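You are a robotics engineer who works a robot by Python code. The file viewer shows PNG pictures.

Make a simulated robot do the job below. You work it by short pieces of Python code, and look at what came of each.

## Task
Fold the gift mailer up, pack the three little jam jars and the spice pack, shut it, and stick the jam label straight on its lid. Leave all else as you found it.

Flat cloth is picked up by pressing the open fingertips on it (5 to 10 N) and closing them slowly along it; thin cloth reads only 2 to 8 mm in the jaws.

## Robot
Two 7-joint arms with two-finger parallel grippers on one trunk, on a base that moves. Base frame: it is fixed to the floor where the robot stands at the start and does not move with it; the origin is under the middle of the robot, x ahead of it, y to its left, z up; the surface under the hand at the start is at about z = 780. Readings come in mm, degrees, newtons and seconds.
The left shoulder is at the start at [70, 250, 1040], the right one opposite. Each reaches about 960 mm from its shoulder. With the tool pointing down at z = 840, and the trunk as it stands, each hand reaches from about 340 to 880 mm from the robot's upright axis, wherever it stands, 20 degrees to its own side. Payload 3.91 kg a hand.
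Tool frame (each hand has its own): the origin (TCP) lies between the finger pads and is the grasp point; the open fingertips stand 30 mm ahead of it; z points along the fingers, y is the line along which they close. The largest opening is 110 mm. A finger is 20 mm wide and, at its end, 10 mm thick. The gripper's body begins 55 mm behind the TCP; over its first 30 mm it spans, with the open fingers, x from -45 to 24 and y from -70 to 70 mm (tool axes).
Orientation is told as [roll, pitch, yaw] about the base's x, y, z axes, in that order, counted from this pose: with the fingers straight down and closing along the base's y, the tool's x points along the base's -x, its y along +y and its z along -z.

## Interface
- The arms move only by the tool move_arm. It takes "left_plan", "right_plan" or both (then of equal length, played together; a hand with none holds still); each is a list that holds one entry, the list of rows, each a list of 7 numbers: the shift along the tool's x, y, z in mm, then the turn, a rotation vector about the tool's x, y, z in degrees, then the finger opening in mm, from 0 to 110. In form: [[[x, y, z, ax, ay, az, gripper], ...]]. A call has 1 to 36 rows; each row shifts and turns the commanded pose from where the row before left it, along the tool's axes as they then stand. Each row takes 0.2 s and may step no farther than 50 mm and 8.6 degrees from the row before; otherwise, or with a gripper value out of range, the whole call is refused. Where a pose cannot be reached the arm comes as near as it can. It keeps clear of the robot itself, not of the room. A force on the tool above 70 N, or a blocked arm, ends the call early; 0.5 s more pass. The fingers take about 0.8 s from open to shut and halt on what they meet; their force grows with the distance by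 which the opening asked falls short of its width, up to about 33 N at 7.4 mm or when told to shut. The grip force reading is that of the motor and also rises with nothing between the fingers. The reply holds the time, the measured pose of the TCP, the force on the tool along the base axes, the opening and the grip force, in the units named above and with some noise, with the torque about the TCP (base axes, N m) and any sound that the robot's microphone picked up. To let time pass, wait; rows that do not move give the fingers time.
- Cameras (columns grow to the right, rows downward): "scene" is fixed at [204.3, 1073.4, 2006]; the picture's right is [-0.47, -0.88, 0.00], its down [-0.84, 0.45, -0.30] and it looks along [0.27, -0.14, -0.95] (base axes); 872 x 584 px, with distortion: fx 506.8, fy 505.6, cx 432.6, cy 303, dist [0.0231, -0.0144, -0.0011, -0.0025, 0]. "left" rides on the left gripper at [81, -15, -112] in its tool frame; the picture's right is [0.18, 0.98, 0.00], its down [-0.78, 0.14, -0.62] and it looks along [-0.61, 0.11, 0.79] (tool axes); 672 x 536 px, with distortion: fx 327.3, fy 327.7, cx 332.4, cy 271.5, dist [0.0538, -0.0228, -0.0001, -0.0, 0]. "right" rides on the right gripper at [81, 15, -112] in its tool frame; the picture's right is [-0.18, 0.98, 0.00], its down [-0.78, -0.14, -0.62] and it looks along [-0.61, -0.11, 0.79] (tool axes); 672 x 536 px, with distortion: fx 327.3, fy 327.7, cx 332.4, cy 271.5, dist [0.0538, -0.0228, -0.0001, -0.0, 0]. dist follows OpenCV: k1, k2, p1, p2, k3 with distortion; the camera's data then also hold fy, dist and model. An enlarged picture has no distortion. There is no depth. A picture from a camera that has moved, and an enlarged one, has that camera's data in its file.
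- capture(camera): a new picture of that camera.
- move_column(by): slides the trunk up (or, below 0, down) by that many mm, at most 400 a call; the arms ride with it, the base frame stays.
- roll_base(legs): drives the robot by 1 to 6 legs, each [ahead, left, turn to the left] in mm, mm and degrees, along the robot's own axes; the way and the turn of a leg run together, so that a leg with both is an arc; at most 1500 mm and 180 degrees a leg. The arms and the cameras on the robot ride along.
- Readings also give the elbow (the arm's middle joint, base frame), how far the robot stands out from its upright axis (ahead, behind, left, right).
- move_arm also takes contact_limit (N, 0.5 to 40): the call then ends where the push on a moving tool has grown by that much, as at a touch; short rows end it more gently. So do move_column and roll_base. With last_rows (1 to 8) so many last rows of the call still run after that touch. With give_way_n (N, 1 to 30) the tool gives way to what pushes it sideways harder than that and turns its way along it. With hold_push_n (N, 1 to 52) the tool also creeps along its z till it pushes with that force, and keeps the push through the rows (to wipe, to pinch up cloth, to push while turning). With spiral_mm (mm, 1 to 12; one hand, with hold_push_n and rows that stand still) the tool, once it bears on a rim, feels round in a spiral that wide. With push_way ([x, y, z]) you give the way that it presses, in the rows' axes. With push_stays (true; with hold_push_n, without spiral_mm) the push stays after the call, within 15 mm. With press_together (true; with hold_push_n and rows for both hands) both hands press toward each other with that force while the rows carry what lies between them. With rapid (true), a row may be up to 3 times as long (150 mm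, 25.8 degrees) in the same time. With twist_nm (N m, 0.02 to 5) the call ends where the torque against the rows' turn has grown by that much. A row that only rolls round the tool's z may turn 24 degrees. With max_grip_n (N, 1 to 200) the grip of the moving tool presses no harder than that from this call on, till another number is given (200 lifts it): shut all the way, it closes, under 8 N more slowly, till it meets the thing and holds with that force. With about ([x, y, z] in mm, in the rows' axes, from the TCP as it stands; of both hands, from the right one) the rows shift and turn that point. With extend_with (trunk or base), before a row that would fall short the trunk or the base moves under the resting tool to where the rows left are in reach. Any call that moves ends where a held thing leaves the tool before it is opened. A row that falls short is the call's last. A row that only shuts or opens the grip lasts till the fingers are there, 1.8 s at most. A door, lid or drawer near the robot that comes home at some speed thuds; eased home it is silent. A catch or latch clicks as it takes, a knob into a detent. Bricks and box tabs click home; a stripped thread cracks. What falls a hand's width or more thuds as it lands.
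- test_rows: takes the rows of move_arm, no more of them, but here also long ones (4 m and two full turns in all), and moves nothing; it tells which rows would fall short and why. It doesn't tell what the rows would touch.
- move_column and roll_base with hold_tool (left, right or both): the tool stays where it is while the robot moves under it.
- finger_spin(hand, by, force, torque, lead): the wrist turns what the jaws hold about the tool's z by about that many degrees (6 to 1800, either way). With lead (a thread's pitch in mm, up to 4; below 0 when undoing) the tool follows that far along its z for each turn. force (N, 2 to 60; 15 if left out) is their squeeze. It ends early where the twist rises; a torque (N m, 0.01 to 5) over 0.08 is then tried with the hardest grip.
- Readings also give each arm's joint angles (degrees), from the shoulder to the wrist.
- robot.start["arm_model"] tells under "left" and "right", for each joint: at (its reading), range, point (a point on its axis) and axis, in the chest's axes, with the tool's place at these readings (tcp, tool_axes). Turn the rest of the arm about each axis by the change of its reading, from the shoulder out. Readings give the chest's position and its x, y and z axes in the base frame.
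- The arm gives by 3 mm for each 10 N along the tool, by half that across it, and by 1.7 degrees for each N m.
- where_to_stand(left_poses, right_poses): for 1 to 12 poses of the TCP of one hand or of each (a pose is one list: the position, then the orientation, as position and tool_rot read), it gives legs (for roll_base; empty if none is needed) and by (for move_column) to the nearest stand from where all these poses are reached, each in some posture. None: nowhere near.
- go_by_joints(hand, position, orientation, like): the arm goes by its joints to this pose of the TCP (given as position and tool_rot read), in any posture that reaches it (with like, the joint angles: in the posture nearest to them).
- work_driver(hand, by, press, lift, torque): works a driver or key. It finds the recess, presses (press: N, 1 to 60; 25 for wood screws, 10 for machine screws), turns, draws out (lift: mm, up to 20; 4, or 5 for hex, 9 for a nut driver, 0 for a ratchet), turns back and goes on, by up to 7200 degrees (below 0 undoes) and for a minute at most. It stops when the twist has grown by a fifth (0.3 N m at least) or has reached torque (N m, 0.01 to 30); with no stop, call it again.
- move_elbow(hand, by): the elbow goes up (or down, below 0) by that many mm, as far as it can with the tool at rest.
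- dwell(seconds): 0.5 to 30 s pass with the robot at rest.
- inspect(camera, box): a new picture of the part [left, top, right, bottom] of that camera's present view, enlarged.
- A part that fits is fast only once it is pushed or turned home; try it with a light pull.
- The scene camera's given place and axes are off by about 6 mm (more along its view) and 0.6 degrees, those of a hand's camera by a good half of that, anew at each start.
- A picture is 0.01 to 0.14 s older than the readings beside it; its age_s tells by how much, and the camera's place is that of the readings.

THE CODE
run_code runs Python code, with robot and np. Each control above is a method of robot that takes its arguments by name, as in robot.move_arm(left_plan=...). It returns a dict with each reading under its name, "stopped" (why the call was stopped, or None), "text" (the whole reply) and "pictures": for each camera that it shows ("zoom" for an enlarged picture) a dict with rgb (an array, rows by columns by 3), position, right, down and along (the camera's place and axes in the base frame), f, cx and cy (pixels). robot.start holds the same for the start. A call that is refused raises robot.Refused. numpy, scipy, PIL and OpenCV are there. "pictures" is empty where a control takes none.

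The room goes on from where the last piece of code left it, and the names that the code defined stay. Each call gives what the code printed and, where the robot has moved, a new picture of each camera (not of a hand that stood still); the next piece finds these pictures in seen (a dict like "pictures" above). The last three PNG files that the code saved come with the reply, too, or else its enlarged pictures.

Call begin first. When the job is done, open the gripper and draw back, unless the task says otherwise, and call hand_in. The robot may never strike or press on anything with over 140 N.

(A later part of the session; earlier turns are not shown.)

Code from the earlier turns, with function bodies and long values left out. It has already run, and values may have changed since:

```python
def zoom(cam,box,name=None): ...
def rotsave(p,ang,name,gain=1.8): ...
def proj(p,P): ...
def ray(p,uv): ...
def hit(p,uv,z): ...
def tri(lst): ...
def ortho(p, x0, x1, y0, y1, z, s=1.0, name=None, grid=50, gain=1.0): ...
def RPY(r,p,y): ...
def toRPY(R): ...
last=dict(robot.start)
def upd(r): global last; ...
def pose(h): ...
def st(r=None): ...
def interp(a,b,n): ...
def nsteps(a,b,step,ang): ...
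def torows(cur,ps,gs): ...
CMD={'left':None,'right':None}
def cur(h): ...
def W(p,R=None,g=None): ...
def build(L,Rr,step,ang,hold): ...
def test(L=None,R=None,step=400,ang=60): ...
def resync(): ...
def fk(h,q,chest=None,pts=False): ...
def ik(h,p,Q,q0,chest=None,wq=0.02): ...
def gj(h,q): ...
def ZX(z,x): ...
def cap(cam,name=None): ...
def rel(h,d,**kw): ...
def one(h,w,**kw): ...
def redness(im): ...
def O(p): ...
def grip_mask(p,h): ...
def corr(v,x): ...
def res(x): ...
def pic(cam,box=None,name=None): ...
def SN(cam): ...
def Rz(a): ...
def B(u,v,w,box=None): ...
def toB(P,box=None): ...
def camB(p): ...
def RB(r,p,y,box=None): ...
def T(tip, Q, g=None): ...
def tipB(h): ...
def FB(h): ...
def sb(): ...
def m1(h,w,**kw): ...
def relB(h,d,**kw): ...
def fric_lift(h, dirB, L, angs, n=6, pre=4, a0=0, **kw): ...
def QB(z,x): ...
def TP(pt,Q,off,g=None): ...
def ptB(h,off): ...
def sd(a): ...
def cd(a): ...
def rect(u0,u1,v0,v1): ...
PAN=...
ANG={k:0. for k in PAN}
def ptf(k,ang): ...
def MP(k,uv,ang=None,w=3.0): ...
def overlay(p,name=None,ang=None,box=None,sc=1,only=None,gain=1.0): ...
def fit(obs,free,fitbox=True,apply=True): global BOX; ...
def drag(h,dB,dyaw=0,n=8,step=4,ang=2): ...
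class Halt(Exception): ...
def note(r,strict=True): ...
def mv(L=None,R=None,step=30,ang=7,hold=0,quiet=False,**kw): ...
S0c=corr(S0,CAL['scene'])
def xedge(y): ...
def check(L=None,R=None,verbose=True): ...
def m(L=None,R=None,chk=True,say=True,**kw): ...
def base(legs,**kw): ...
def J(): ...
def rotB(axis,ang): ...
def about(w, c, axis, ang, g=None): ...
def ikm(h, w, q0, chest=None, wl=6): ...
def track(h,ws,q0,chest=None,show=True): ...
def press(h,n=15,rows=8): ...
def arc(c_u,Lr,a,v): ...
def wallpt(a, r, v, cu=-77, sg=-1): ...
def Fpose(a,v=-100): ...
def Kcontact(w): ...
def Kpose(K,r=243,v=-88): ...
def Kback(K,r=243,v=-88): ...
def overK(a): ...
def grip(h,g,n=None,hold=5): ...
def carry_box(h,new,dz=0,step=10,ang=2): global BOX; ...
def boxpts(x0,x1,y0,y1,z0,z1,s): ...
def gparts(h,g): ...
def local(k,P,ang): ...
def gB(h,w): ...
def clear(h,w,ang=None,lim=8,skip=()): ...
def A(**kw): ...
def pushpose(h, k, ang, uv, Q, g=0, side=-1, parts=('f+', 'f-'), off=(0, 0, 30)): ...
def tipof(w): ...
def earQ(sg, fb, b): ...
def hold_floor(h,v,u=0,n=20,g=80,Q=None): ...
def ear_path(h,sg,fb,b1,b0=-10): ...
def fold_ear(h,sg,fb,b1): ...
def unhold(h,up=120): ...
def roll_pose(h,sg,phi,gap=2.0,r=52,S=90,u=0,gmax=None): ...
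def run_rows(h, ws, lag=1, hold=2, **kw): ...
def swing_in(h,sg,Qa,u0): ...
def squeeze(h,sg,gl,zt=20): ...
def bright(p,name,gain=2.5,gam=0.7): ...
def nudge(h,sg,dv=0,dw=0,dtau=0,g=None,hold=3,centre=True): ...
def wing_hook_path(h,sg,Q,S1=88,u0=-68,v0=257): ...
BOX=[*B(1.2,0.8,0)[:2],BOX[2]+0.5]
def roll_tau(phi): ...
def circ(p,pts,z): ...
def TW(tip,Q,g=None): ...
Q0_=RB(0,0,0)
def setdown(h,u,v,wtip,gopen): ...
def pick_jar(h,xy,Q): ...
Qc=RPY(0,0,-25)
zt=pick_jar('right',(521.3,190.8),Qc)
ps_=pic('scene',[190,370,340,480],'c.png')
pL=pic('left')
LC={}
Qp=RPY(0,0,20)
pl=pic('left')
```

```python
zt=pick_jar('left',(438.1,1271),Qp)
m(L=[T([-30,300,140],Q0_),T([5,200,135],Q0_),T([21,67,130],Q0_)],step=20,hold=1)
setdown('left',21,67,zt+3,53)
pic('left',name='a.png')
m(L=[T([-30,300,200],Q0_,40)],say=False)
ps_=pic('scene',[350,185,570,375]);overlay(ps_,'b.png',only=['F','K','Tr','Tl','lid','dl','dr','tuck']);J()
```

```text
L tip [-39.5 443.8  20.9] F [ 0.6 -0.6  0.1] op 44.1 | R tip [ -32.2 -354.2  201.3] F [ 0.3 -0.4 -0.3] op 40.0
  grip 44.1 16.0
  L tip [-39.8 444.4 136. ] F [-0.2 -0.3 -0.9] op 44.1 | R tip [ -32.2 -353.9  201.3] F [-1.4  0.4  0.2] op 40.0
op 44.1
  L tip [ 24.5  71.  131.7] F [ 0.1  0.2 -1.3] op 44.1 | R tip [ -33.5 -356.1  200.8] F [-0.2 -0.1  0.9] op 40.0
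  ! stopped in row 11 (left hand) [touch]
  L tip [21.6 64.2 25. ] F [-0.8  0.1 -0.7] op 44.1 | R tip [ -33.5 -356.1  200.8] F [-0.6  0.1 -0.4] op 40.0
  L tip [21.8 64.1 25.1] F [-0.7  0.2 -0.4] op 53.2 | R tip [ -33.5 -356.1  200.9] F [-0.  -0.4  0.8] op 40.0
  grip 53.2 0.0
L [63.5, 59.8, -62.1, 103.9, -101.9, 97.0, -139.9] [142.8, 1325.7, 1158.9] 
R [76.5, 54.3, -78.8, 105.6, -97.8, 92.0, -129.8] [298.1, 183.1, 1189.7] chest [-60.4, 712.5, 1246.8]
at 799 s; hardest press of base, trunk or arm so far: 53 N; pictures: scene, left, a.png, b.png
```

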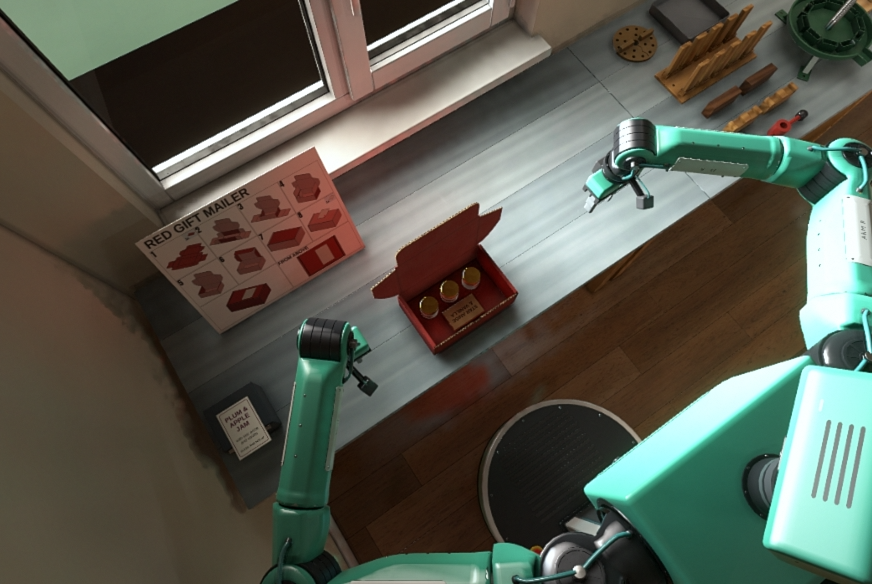

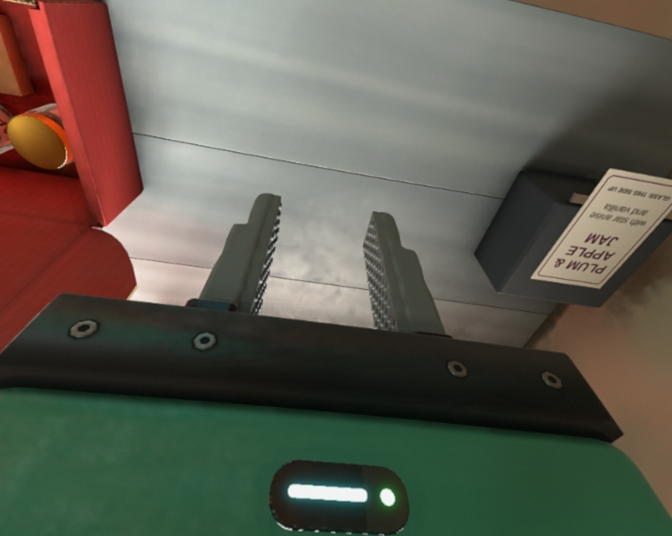

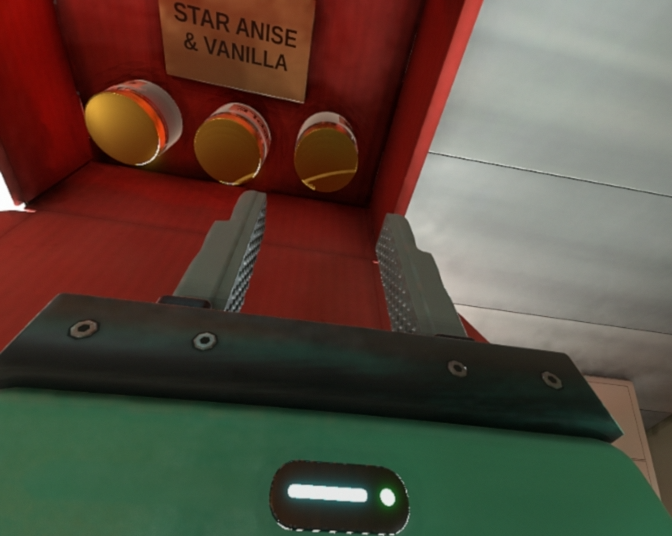

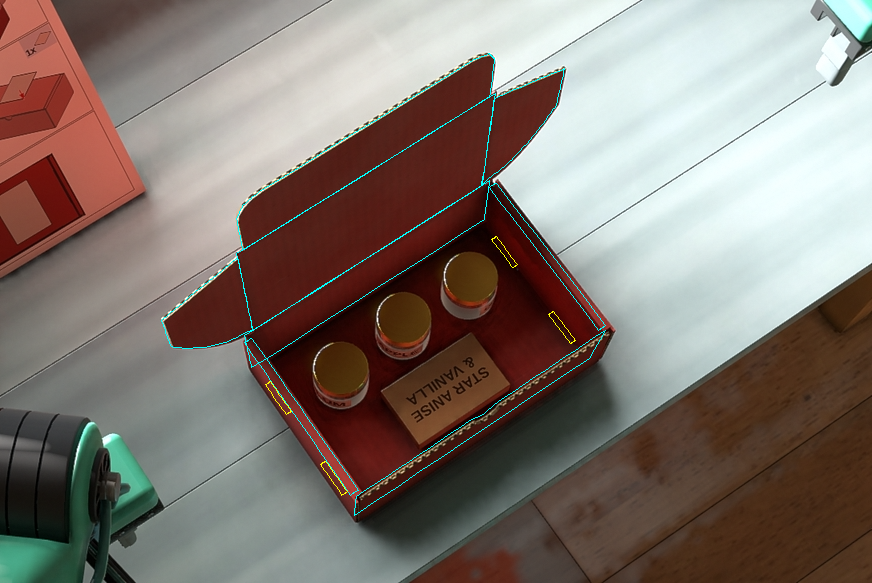

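```python
def panel_grip(k,ang,uv,zl,xl,g=None):
    # fingertips' middle at flat point uv (mid-thickness); zl, xl: tool z and x in the panel's flat axes
    R,t=ptf(k,ang); return T(MP(k,uv,ang,w=1.5),QB(R@np.array(zl,float),R@np.array(xl,float)),g)
def dust_pose(sg,b,tau=45,back=0,g=None,camup=True):
    k='dl' if sg>0 else 'dr'; zl=np.array([-cd(tau),-sg*sd(tau),0]); xl=np.array([sd(tau),-sg*cd(tau),0])*(1 if camup else -1)
    uv=np.array([250,sg*152,0])-back*zl
    return panel_grip(k,A(**{k:b}),uv[:2],zl,xl,g)
for h,sg in (('right',-1),('left',1)):
  for tau in (40,50):
    ws=[dust_pose(sg,0,tau,90,30),dust_pose(sg,0,tau,0,30)]+[dust_pose(sg,b,tau,0,3) for b in (30,60,90,110,120,133)]
    k='dl' if sg>0 else 'dr'
    print(h,tau,clear(h,ws[-1],A(**{k:133}),lim=20,skip=[k]),check(L=ws) if h=='left' else check(R=ws))
```

```text
right 40 ['f-/lid 15', 'body/tuck 6'] True
right 50 ['f-/lid 16', 'body/tuck 16'] True
left 40 ['f+/lid 15', 'body/tuck 6'] True
left 50 ['f+/lid 16', 'body/tuck 16'] True
at 799 s; hardest press of base, trunk or arm so far: 53 N; pictures: scene
```

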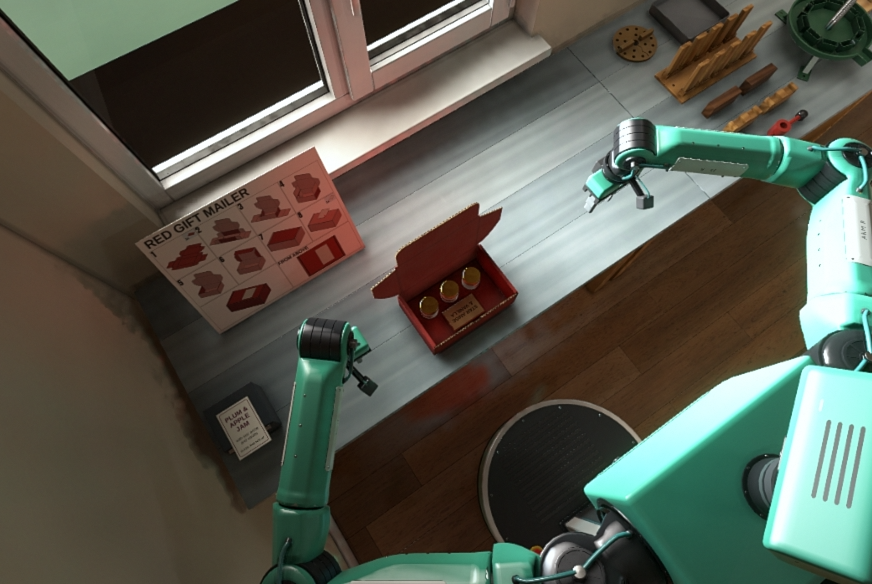

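```python
tau=50
m(R=[T([40,-330,260],dust_pose(-1,0,tau)[1],30),dust_pose(-1,0,tau,70,30)],hold=2,say=False); CMD['right']=None
overlay(pic('right'),'a.png',only=['dr','lid','tuck'])
m(R=[dust_pose(-1,0,tau,0,30)],step=8,hold=2)
```

```text
L tip [-32.8 301.1 199.4] F [-0.6  0.2 -0.3] op 40.0 | R tip [  84.3 -151.6  175.3] F [-0.9 -0.   0. ] op 30.1
at 806 s; hardest press of base, trunk or arm so far: 53 N; pictures: scene, right, a.png
```

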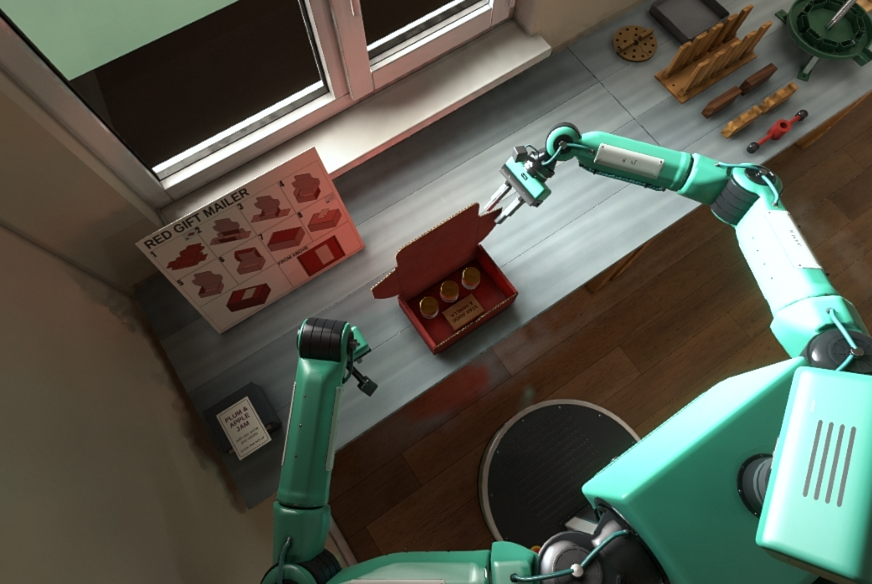

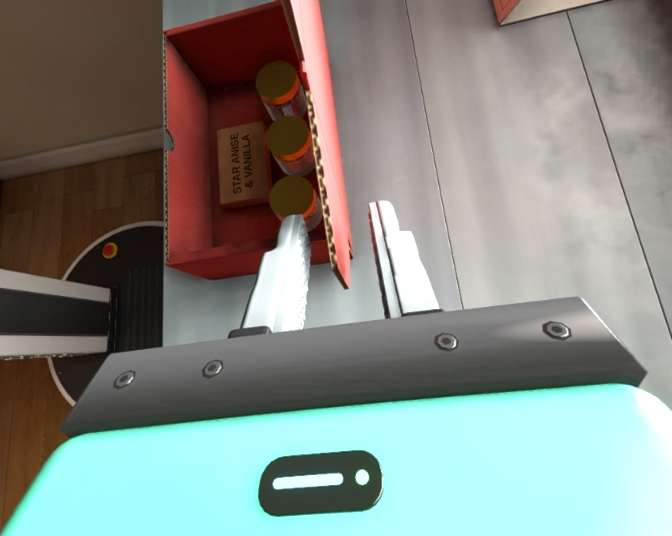

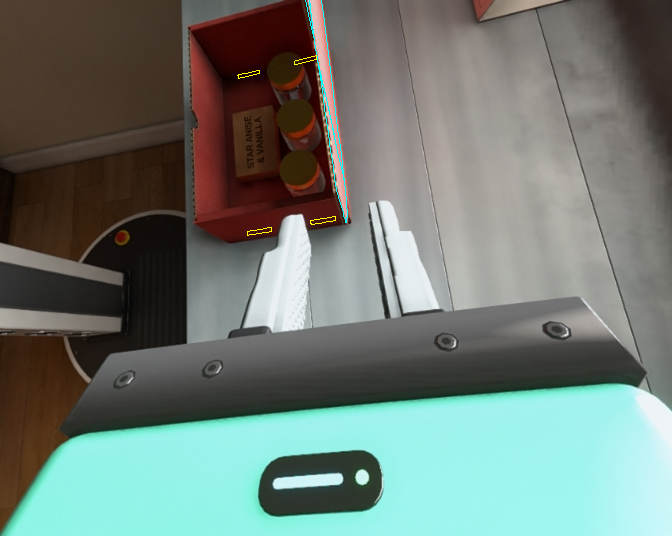

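```python
grip('right',0,22)
m(R=[dust_pose(-1,b,tau) for b in range(5,71,5)],step=10,ang=5,hold=2)
ps_=pic('scene',[350,170,570,375]);overlay(ps_,'b.png',ang=A(dr=70),only=['F','K','Tr','Tl','lid','dl','dr','tuck']);
```

```text
L tip [-32.8 301.1 199.4] F [-0.1 -0.8 -0.3] op 40.0 | R tip [  84.7 -151.4  175.2] F [-0.3  1.3 -0.5] op 2.4
  grip 2.4 19.9
  L tip [-32.7 301.  199.5] F [-0.3  0.5  0.3] op 40.0 | R tip [  44.8 -123.3  176.1] F [-0.5 -0.7  0. ] op 2.4
at 812 s; hardest press of base, trunk or arm so far: 53 N; pictures: scene, right, b.png
```

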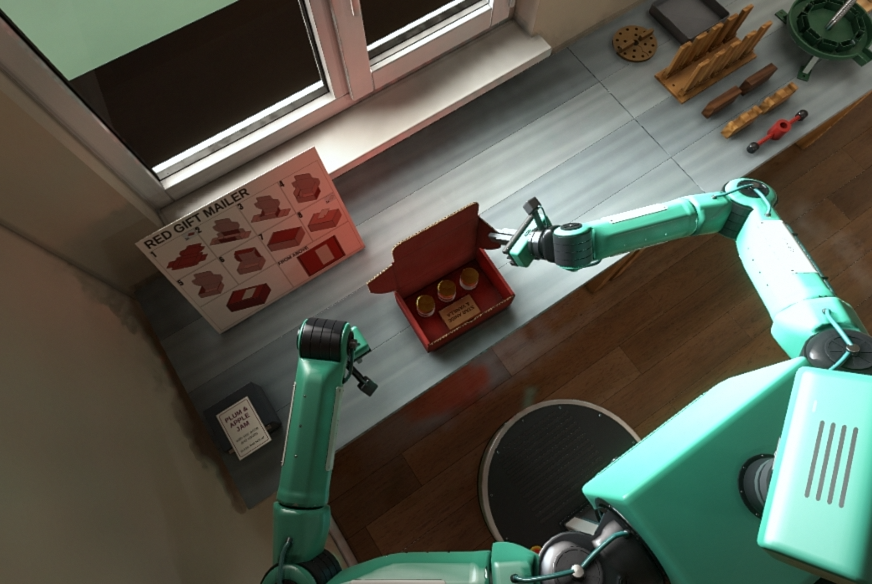

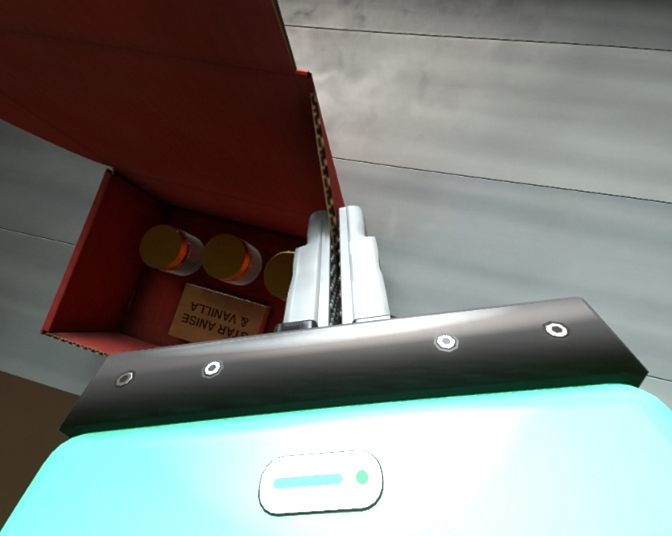

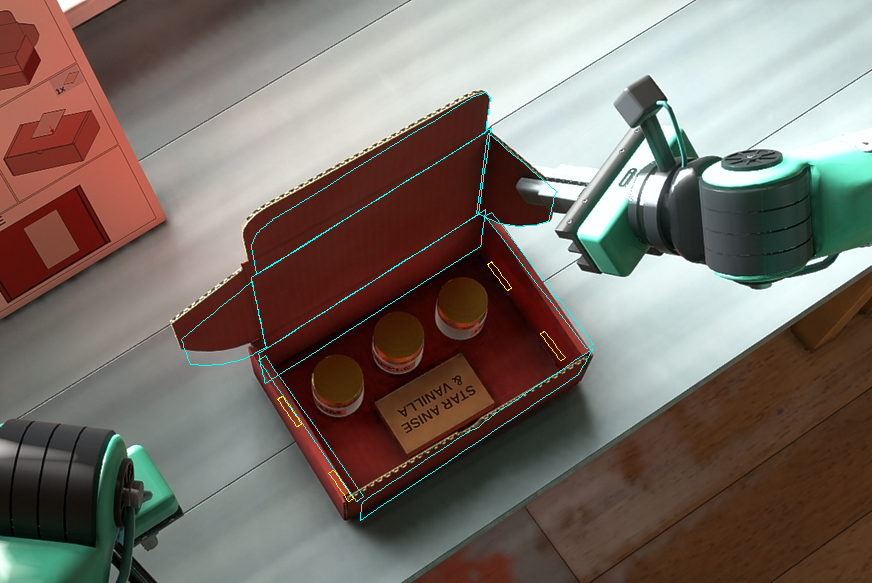

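```python
print(BOX,ANG)
print(PAN)
sb()
```

```text
[525, 835, 6] {'floor': 0.0, 'F': 88.5, 'K': np.float64(87.67832278857479), 'lid': np.float64(0.33760954176386176), 'tuck': 0.0, 'eFl': 90, 'eKl': 90, 'Sl': 90, 'Tl': 90, 'Il': 90, 'dl': 0.0, 'eFr': 90, 'eKr': 90, 'Sr': 90, 'Tr': 90, 'Ir': 90, 'dr': 0.0}
{'floor': (None, None, None, [(-77, -122), (-77, 122), (77, 122), (77, -122)]), 'F': ('floor', (-77, 0), (-1, 0), [(-77, -119), (-77, 119), (-153, 119), (-153, 11), (-143, 0), (-153, -11), (-153, -119)]), 'K': ('floor', (77, 0), (1, 0), [(77, -119), (77, 119), (152.5, 119), (152.5, -119)]), 'lid': ('K', (152.5, 0), (1, 0), [(152.5, -111), (152.5, 111), (303, 111), (303, -111)]), 'tuck': ('lid', (303, 0), (1, 0), [(303, -106), (303, 106), (355, 106), (368, 100), (373, 86), (373, -86), (368, -100), (355, -106)]), 'eFl': ('F', (0, 119), (0, 1), [(-81, 119), (-81, 189), (-84, 192), (-135, 192), (-148, 167), (-151, 119)]), 'eKl': ('K', (0, 119), (0, 1), [(80, 119), (80, 189), (84, 192), (134, 192), (147, 167), (150, 119)]), 'Sl': ('floor', (0, 122), (0, 1), [(-78.5, 122), (-78.5, 198), (78.5, 198), (78.5, 122)]), 'Tl': ('Sl', (0, 198), (0, 1), [(-74, 198), (-74, 205), (74, 205), (74, 198)]), 'Il': ('Tl', (0, 205), (0, 1), [(-73.5, 205), (-71, 279), (-56, 279), (-54, 282), (-28, 282), (-26, 279), (26, 279), (28, 282), (54, 282), (56, 279), (71, 279), (73.5, 205)]), 'dl': ('lid', (0, 111), (0, 1), [(155, 111), (162, 134), (178, 152), (198, 167), (218, 177.5), (273, 177.5), (296, 111)]), 'eFr': ('F', (0, -119), (0, -1), [(-81, -119), (-81, -189), (-84, -192), (-135, -192), (-148, -167), (-151, -119)]), 'eKr': ('K', (0, -119), (0, -1), [(80, -119), (80, -189), (84, -192), (134, -192), (147, -167), (150, -119)]), 'Sr': ('floor', (0, -122), (0, -1), [(-78.5, -122), (-78.5, -198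), (78.5, -198), (78.5, -122)]), 'Tr': ('Sr', (0, -198), (0, -1), [(-74, -198), (-74, -205), (74, -205), (74, -198)]), 'Ir': ('Tr', (0, -205), (0, -1), [(-73.5, -205), (-71, -279), (-56, -279), (-54, -282), (-28, -282), (-26, -279), (26, -279), (28, -282), (54, -282), (56, -279), (71, -279), (73.5, -205)]), 'dr': ('lid', (0, -111), (0, -1), [(155, -111), (162, -134), (178, -152), (198, -167), (218, -177.5), (273, -177.5), (296, -111)])}
  L tip [-32.7 301.  199.5] F [-0.3  0.5  0.3] op 40.0 | R tip [  44.8 -123.3  176.1] F [-0.5 -0.7  0. ] op 2.4
at 812 s; hardest press of base, trunk or arm so far: 53 N; pictures: none, as the robot has not moved
```

```python
ps=pic('scene',[350,170,570,375],'s.png')
a=A(dr=70)
overlay(ps,'o.png',ang=a)
pl=pic('left'); overlay(pl,'l.png',ang=a,gain=1.2)
pr=pic('right'); overlay(pr,'r.png',ang=a,gain=1.2)
import inspect as _i
```

```text
at 812 s; hardest press of base, trunk or arm so far: 53 N; pictures: o.png, l.png, r.png
```

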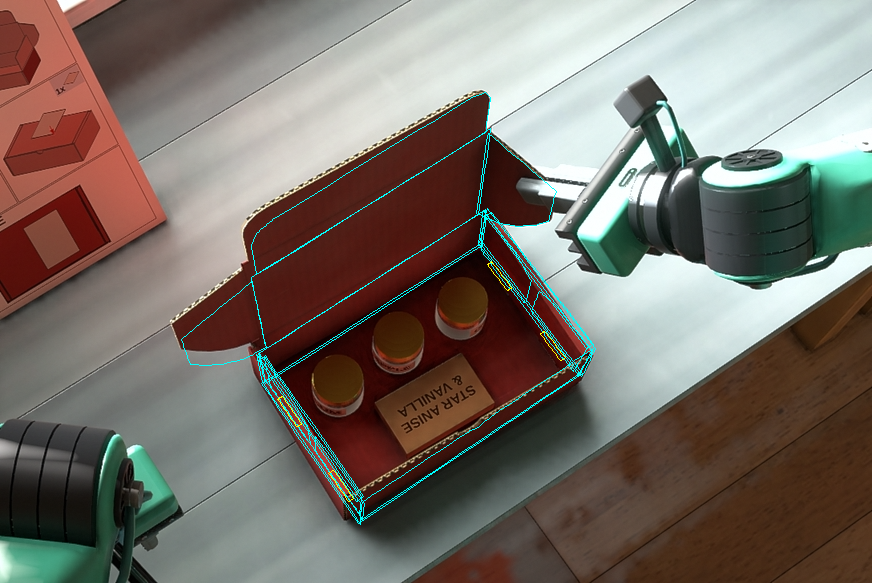

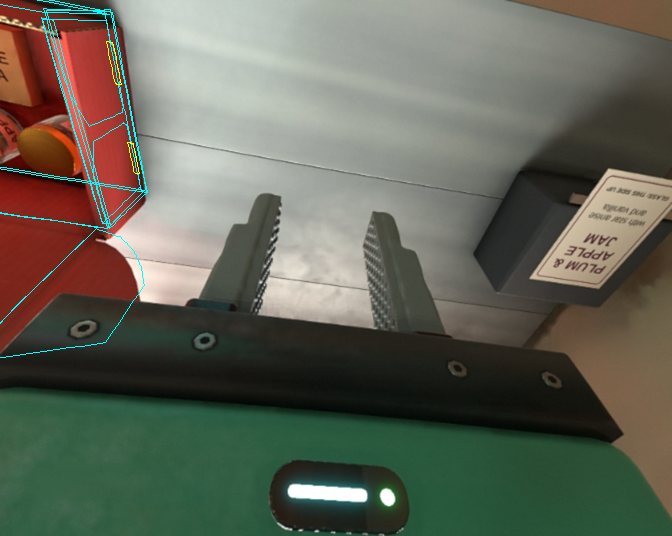

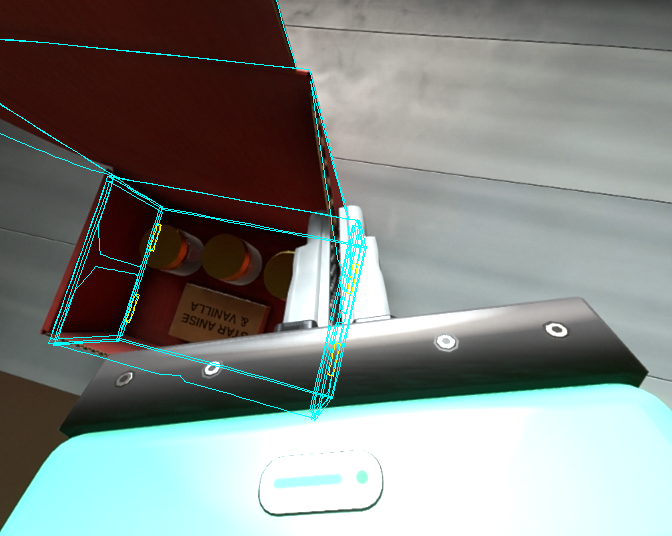

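```python
ANG['dr']=70
fit([(ps,'dl',(273,177.5),(171,322)),(ps,'F',(-153,119),(348,498)),(ps,'F',(-153,-119),(588,349)),(ps,'lid',(303,-111),(490,129)),(ps,'lid',(303,111),(247,259)),(pr,'lid',(303,-111),(309,71))],['lid'])
overlay(ps,'o.png'); overlay(pr,'r.png',gain=1.3); overlay(pl,'l.png')
print(tipB('right'), toB(dust_pose(-1,70,50)[0]+30*dust_pose(-1,70,50)[1][:,2]))
from scipy.spatial import cKDTree
def hh(wl,wr):
    a=np.vstack(list(gB('left',wl).values())); b=np.vstack(list(gB('right',wr).values()))
    return cKDTree(a).query(b)[0].min()
for tilt in (0,15,30):
    wl=T([-45,137,35],RB(-tilt,0,0),0)
    print(tilt,wl[1][:,2].round(2),[round(hh(wl,dust_pose(-1,b,50,g=2))) for b in (90,110,135,140)],clear('left',wl))
print(toRPY(pose('left')[1]),last['left_joints'] if 'left_joints' in last else J())
```

```text
box [530.6 838.1   3.2] {'lid': -0.1} res [1.3 2.5 3.  2.1 4.3 2.6]
[  45.  -123.8  176.1] [  45.7 -125.   176. ]
0 [ 0.  0. -1.] [112, 73, 6, 4] ['f-/eFl 1', 'f-/Sl 0', 'f-/Tl 0', 'f-/Il 5']
15 [ 0.  -0.3 -1. ] [145, 108, 59, 44] ['f-/eFl 7', 'f-/Sl 4']
30 [ 0.  -0.5 -0.9] [172, 139, 113, 105] ['f-/eFl 8', 'f-/Sl 5']
L [63.8, 59.8, -61.4, 104.1, -101.6, 98.0, -139.8] [143.4, 1322.8, 1154.0] 
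R [60.7, 35.7, -76.1, 113.3, -153.5, 67.0, 60.4] [344.0, 284.3, 1079.5] chest [-62.2, 712.9, 1239.0]
[ 0.  -0.3  5.8] None
at 812 s; hardest press of base, trunk or arm so far: 53 N; pictures: o.png, r.png, l.png
```

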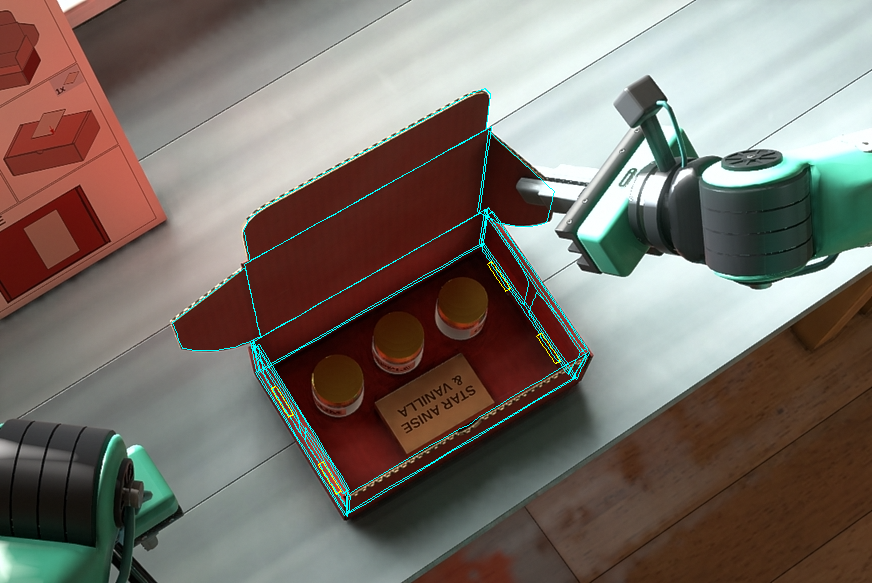

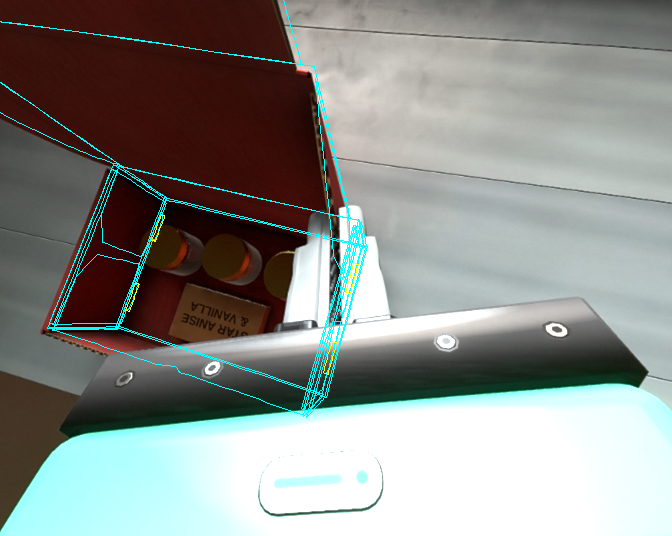

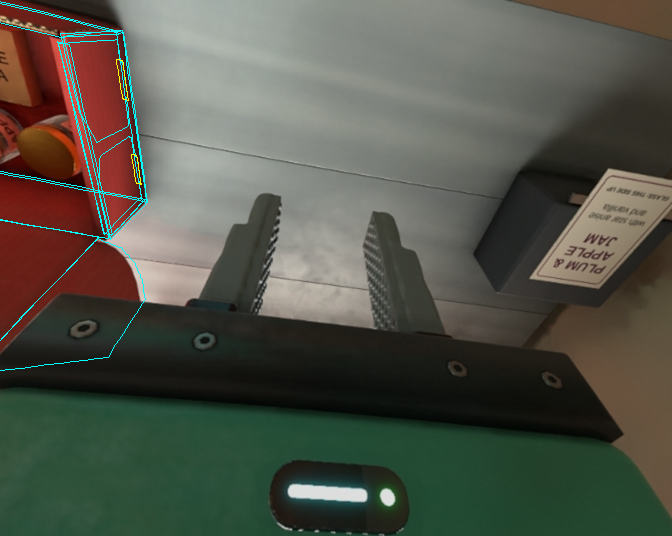

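```python
Ql=RB(-30,0,0)
m(L=[T([-45,190,110],Ql,0),T([-45,150,45],Ql),T([-45,134.5,35],Ql)],step=20,hold=2)
CMD['right']=None
print(check(R=[dust_pose(-1,b,50) for b in range(70,141,10)]))
m(R=[dust_pose(-1,b,50) for b in range(75,106,5)],step=12,ang=3,hold=2)
ps=pic('scene',[350,170,570,375]); overlay(ps,'o.png',ang=A(dr=105))
pr=pic('right'); overlay(pr,'r.png',ang=A(dr=105),gain=1.3)
```

```text
L tip [-47.4 135.2  30.9] F [ 0.2  0.2 -0.1] op 0.0 | R tip [  44.7 -123.5  176.1] F [-0.4 -0.6  0.1] op 2.4
True
  L tip [-47.4 135.7  31. ] F [ 1.1 -0.4  0.3] op 0.0 | R tip [  44.5 -101.1  177.6] F [-1.  -0.2  3.4] op 2.3
at 818 s; hardest press of base, trunk or arm so far: 53 N; pictures: scene, right, left, o.png, r.png
```

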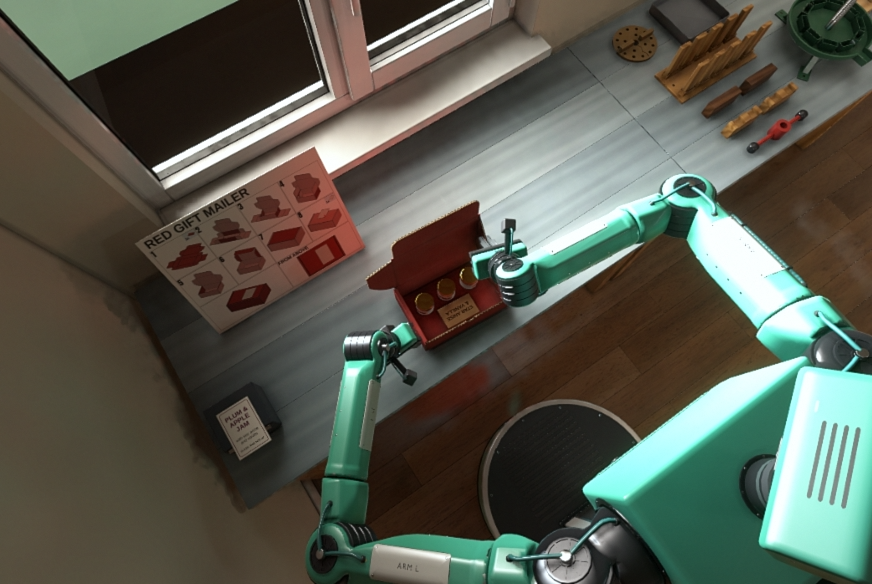

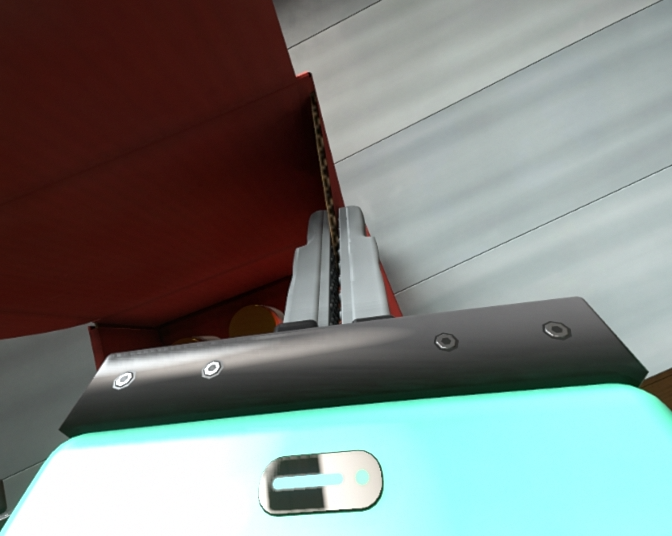

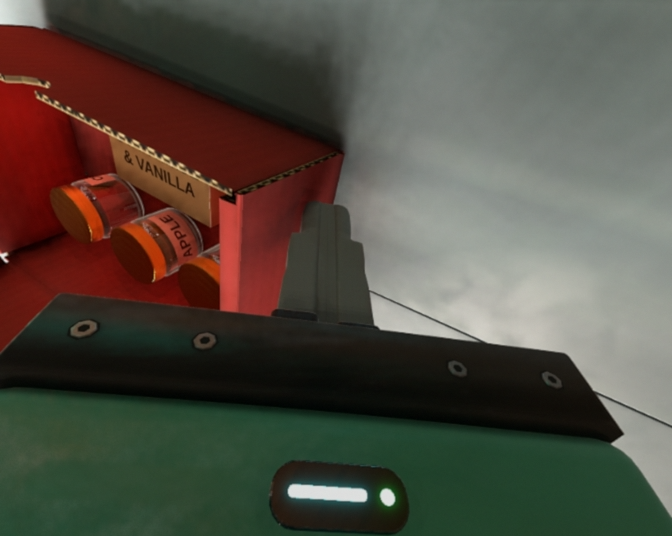

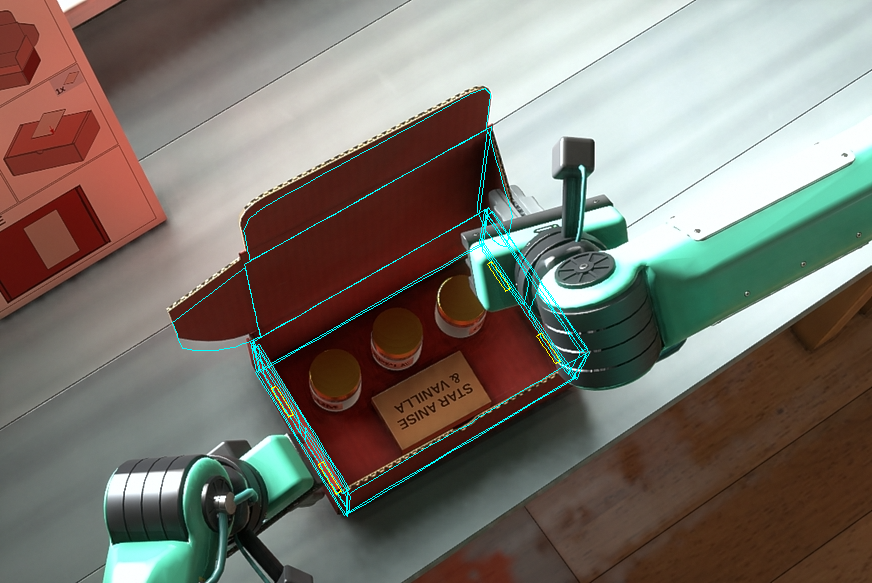

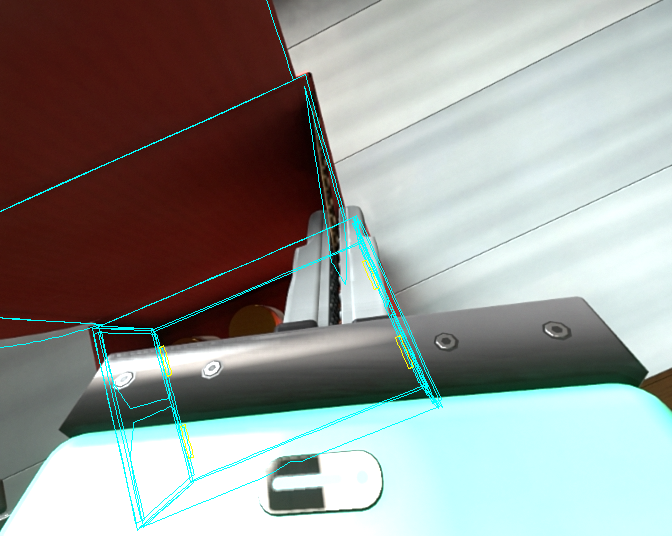

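```python
CMD['right']=None; CMD['left']=None
def dp(sg,b,dw=0,**k):
    w=dust_pose(sg,b,50,**k); return W(w[0]+[0,0,dw],w[1],w[2] if len(w)>2 else None)
m(R=[dp(-1,b,1.5) for b in range(110,139,4)],step=12,ang=3,hold=3)
print(last['right_torque'] if 'right_torque' in last else [k for k in last.keys()])
ps=pic('scene',[350,170,570,375]); overlay(ps,'o.png',ang=A(dr=138))
pr=pic('right'); overlay(pr,'r.png',ang=A(dr=138),gain=1.3)
print(last['text'])
```

```text
L tip [-47.1 135.7  31.3] F [ 0.1 -0.4  0.3] op 0.0 | R tip [ 56.9 -80.7 176.1] F [-0.5 -2.2  3.1] op 2.3
['stopped', 'text', 't', 'left_position', 'left_tool_rot', 'left_contact_force', 'left_moment', 'left_opening', 'left_grip_force', 'left_joint angles', 'left_elbow', 'right_position', 'right_tool_rot', 'right_contact_force', 'right_moment', 'right_opening', 'right_grip_force', 'right_joint angles', 'right_elbow', 'trunk travel left (down, up)', 'robot x, y, heading', 'stands out', 'chest position', 'chest axes', 'pictures', 'arm_model', 'left hand out of reach, approached as far as the arm can', "left joints allow a turn about the tool's z of", "right joints allow a turn about the tool's z of", 'left_mean force', 'right_mean force', 'stopped in row 17 (right hand)', 'left_still pressing with', 'stopped in row 9 (right hand)', 'stopped in row 8 (right hand)', 'stopped in row 7 (right hand)', 'stopped in row 14 (right hand)', 'stopped in row 6 (right hand)', 'right hand out of reach, approached as far as the arm can', 'stopped in row 10 (right hand)', 'stopped in row 11 (right hand)', 'stopped in row 12 (right hand)', 'the left forearm leant on something, up to 59 N', 'hardest press of base, trunk or arm so far', 'the right wrist leant on something, up to 41 N', 'right_still pressing with', 'heard', 'stopped in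 row 13 (right hand)', 'stopped in row 11 (left hand)']
t: 822.2
left_position: [475.4, 986.0, 838.3]
left_tool_rot: [-30.1, 0.2, 2.8]
left_contact_force: [0.1, -0.4, 0.3]
left_mean force: [0.11, 0.2, -0.15]
left_moment: [0.0, -0.01, -0.04]
left_opening: 0.0
left_grip_force: 19.0
left_joint angles: [44.6, 48.1, -61.3, 94.2, -93.6, 67.5, -149.3]
left_elbow: [153.2, 1270.4, 1054.8]
right_position: [576.4, 776.9, 977.0]
right_tool_rot: [2.8, 48.3, 137.5]
right_contact_force: [-0.4, -2.2, 3.1]
right_mean force: [-0.67, -1.61, 3.96]
right_moment: [0.01, -0.08, 0.01]
right_opening: 2.3
right_grip_force: 20.0
right_joint angles: [86.6, 0.2, -106.3, 79.0, -126.3, 106.4, 129.1]
right_elbow: [424.5, 529.6, 1214.9]
right joints allow a turn about the tool's z of: [50.0, -310.0]
trunk travel left (down, up): [-675.0, 265.0]
robot x, y, heading: [-65.6, 713.2, 5.8]
stands out: [674.0, 290.0, 622.0, 312.0]
chest position: [-61.0, 713.7, 1242.6]
chest axes: [[0.995, 0.0996, -0.0037], [-0.0996, 0.995, -0.0013], [0.0036, 0.0016, 1.0]]
hardest press of base, trunk or arm so far: 53 N
at 822 s; hardest press of base, trunk or arm so far: 53 N; pictures: scene, right, o.png, r.png
```

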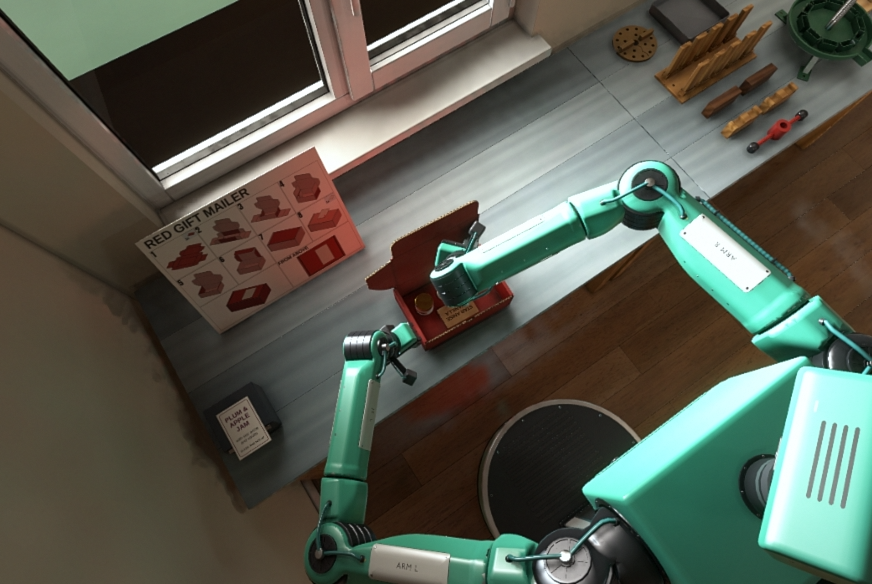

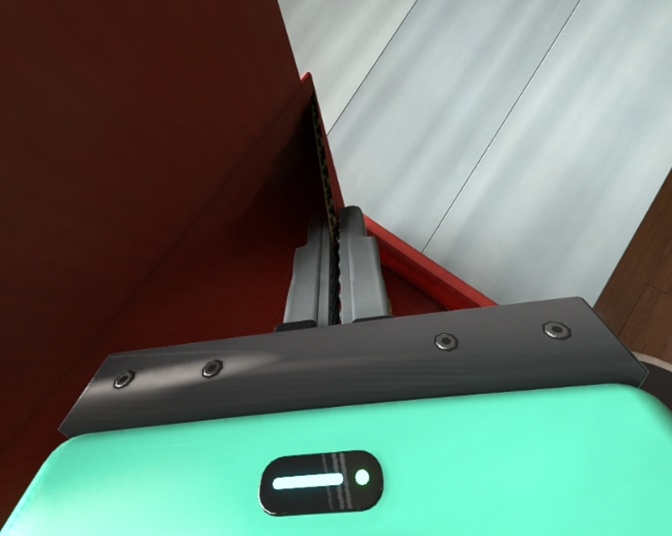

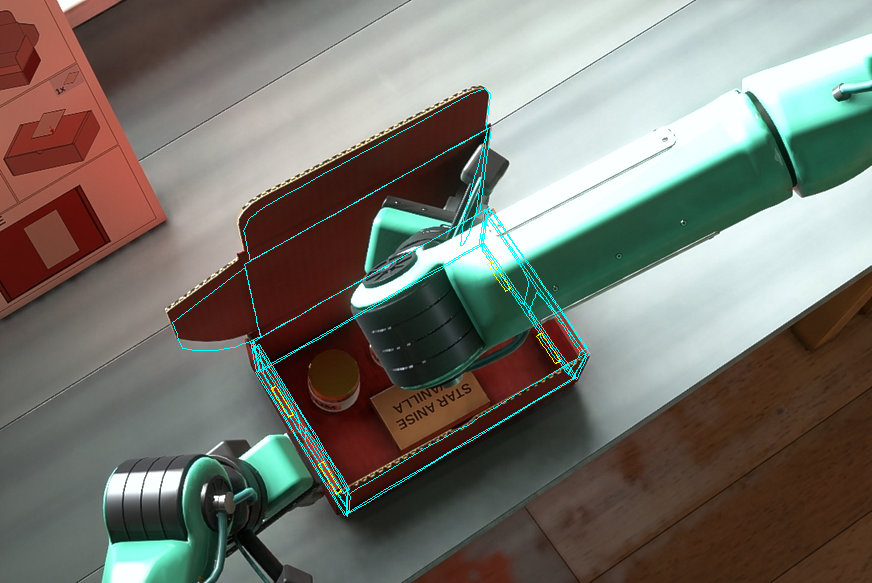

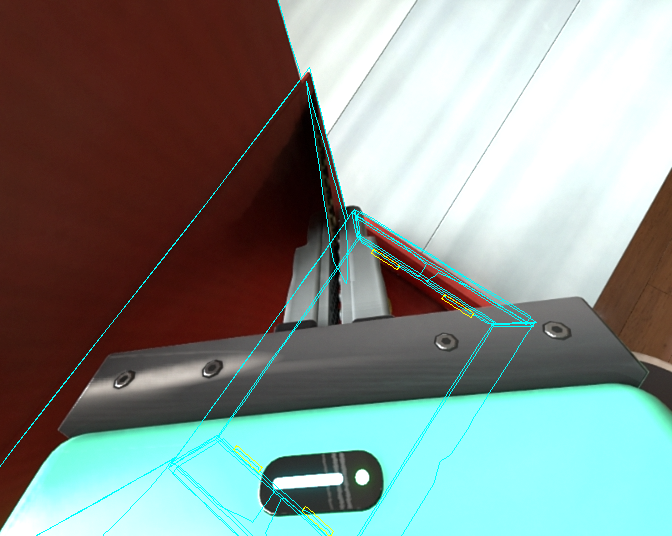

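```python
m(R=[dp(-1,b,0.5) for b in range(134,96,-4)],step=12,ang=3,hold=2)
grip('right',40)
pr=pic('right',name='r0.png')
m(R=[dp(-1,96,0,back=45)],step=15,hold=2)
ps=pic('scene',[350,170,570,375]); overlay(ps,'o.png',ang=A(dr=90))
pr=pic('right'); overlay(pr,'r.png',ang=A(dr=90),gain=1.3)
```

```text
L tip [-48.  136.2  31.3] F [0.2 0.6 1. ] op 0.0 | R tip [  44.6 -104.3  176.3] F [0.5 0.9 4.8] op 2.6
  L tip [-47.9 136.   31.2] F [ 0.1 -0.3 -0.3] op 0.0 | R tip [  44.6 -104.5  176.6] F [ 0.1 -0.6  0.4] op 40.3
  grip 40.3 0.0
  L tip [-47.7 136.1  31.1] F [1.4 1.2 0.3] op 0.0 | R tip [  12.1 -102.9  206.4] F [ 0.3 -0.4 -0.7] op 40.3
at 830 s; hardest press of base, trunk or arm so far: 53 N; pictures: scene, right, r0.png, o.png, r.png
```

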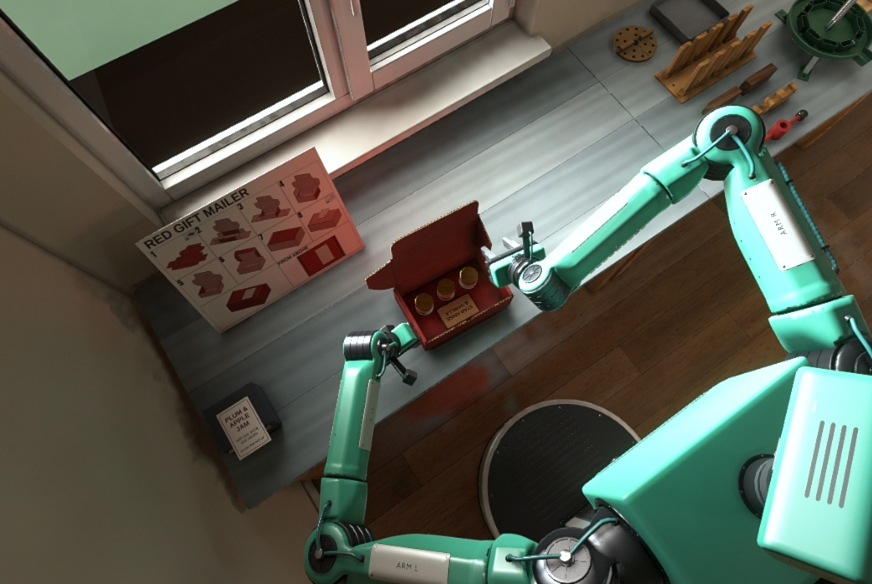

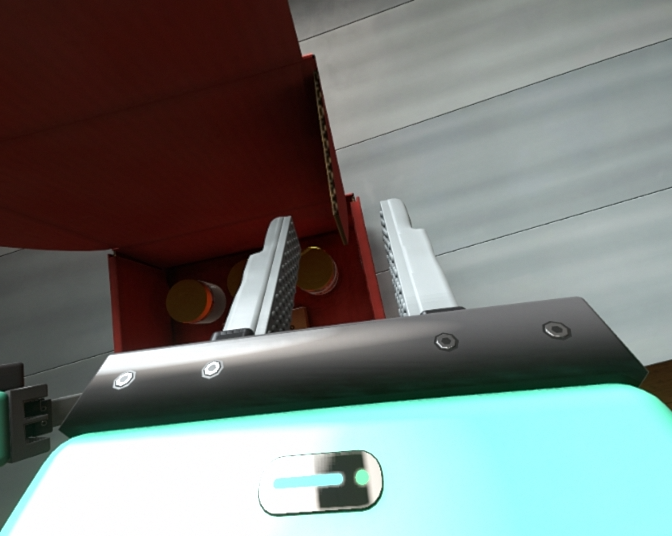

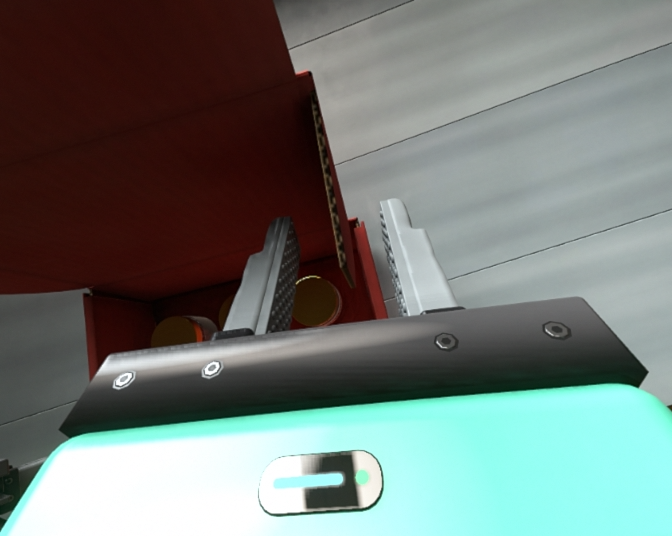

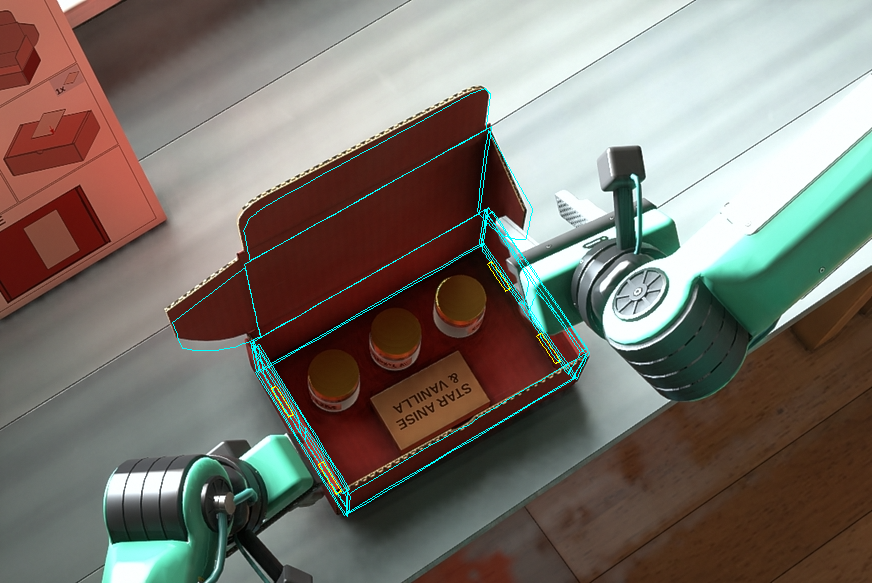

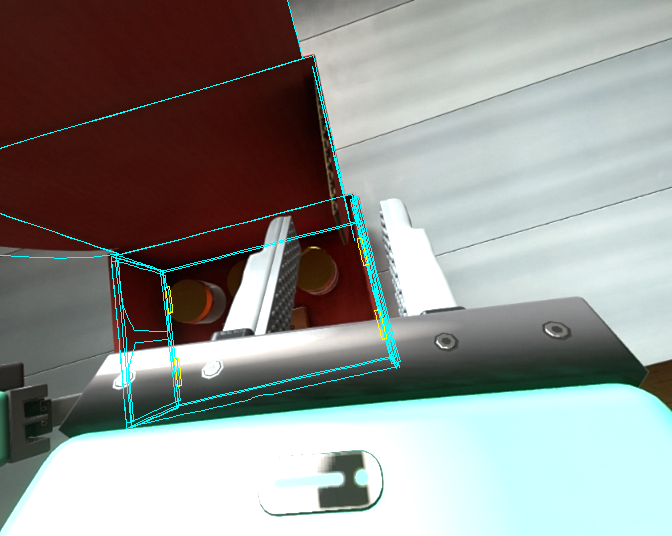

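```python
CMD['right']=None; CMD['left']=None
ANG['dr']=94
Qr=RB(30,0,0)
m(R=[dp(-1,96,0,back=90)],L=[T([-47,155,50],Ql),T([-60,200,150],Ql)],step=20)
wr=[T([-60,-190,220],RB(15,25,45),20),T([-55,-200,150],Qr,0)]
wl=[T([-40,220,210],RB(0,20,-20),30)]
print(toRPY(dust_pose(1,0,50)[1]),toB(dust_pose(1,0,50,back=70)[0]))
m(R=wr,step=25,hold=2)
ps=pic('scene',[350,170,570,375],'s.png'); overlay(ps,'o.png')
pr=pic('right'); overlay(pr,'r.png',gain=1.3)
pl=pic('left'); overlay(pl,'l.png',gain=1.3)
```

```text
L tip [-59.6 200.9 149.9] F [0.6 0.4 0.5] op 0.0 | R tip [-23.  -99.9 236.3] F [ 0.2 -0.6  0.4] op 40.3
[ 3.8 49.9 96.1] [ 86.9 228.6 238.6]
TEST(17 rows): right hand would fall short: row 12, 13, 14, 15, 16, 17 (row 12: joint 3, 7 at its end (1 is at the shoulder); short by 5.0 mm and 7.0 degrees; another posture of the arm reaches the last pose; with extend_with the robot looks for a place from which the rows are in reach)
Traceback (most recent call last):
  File "code110", line 8, in <module>
    m(R=wr,step=25,hold=2)
    ~^^^^^^^^^^^^^^^^^^^^^
  File "code38", line 15, in m
    if chk and not check(L,R): raise Halt('test')
                               ^^^^^^^^^^^^^^^^^^
Halt: test
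at 833 s; hardest press of base, trunk or arm so far: 53 N; pictures: scene, right, left
```

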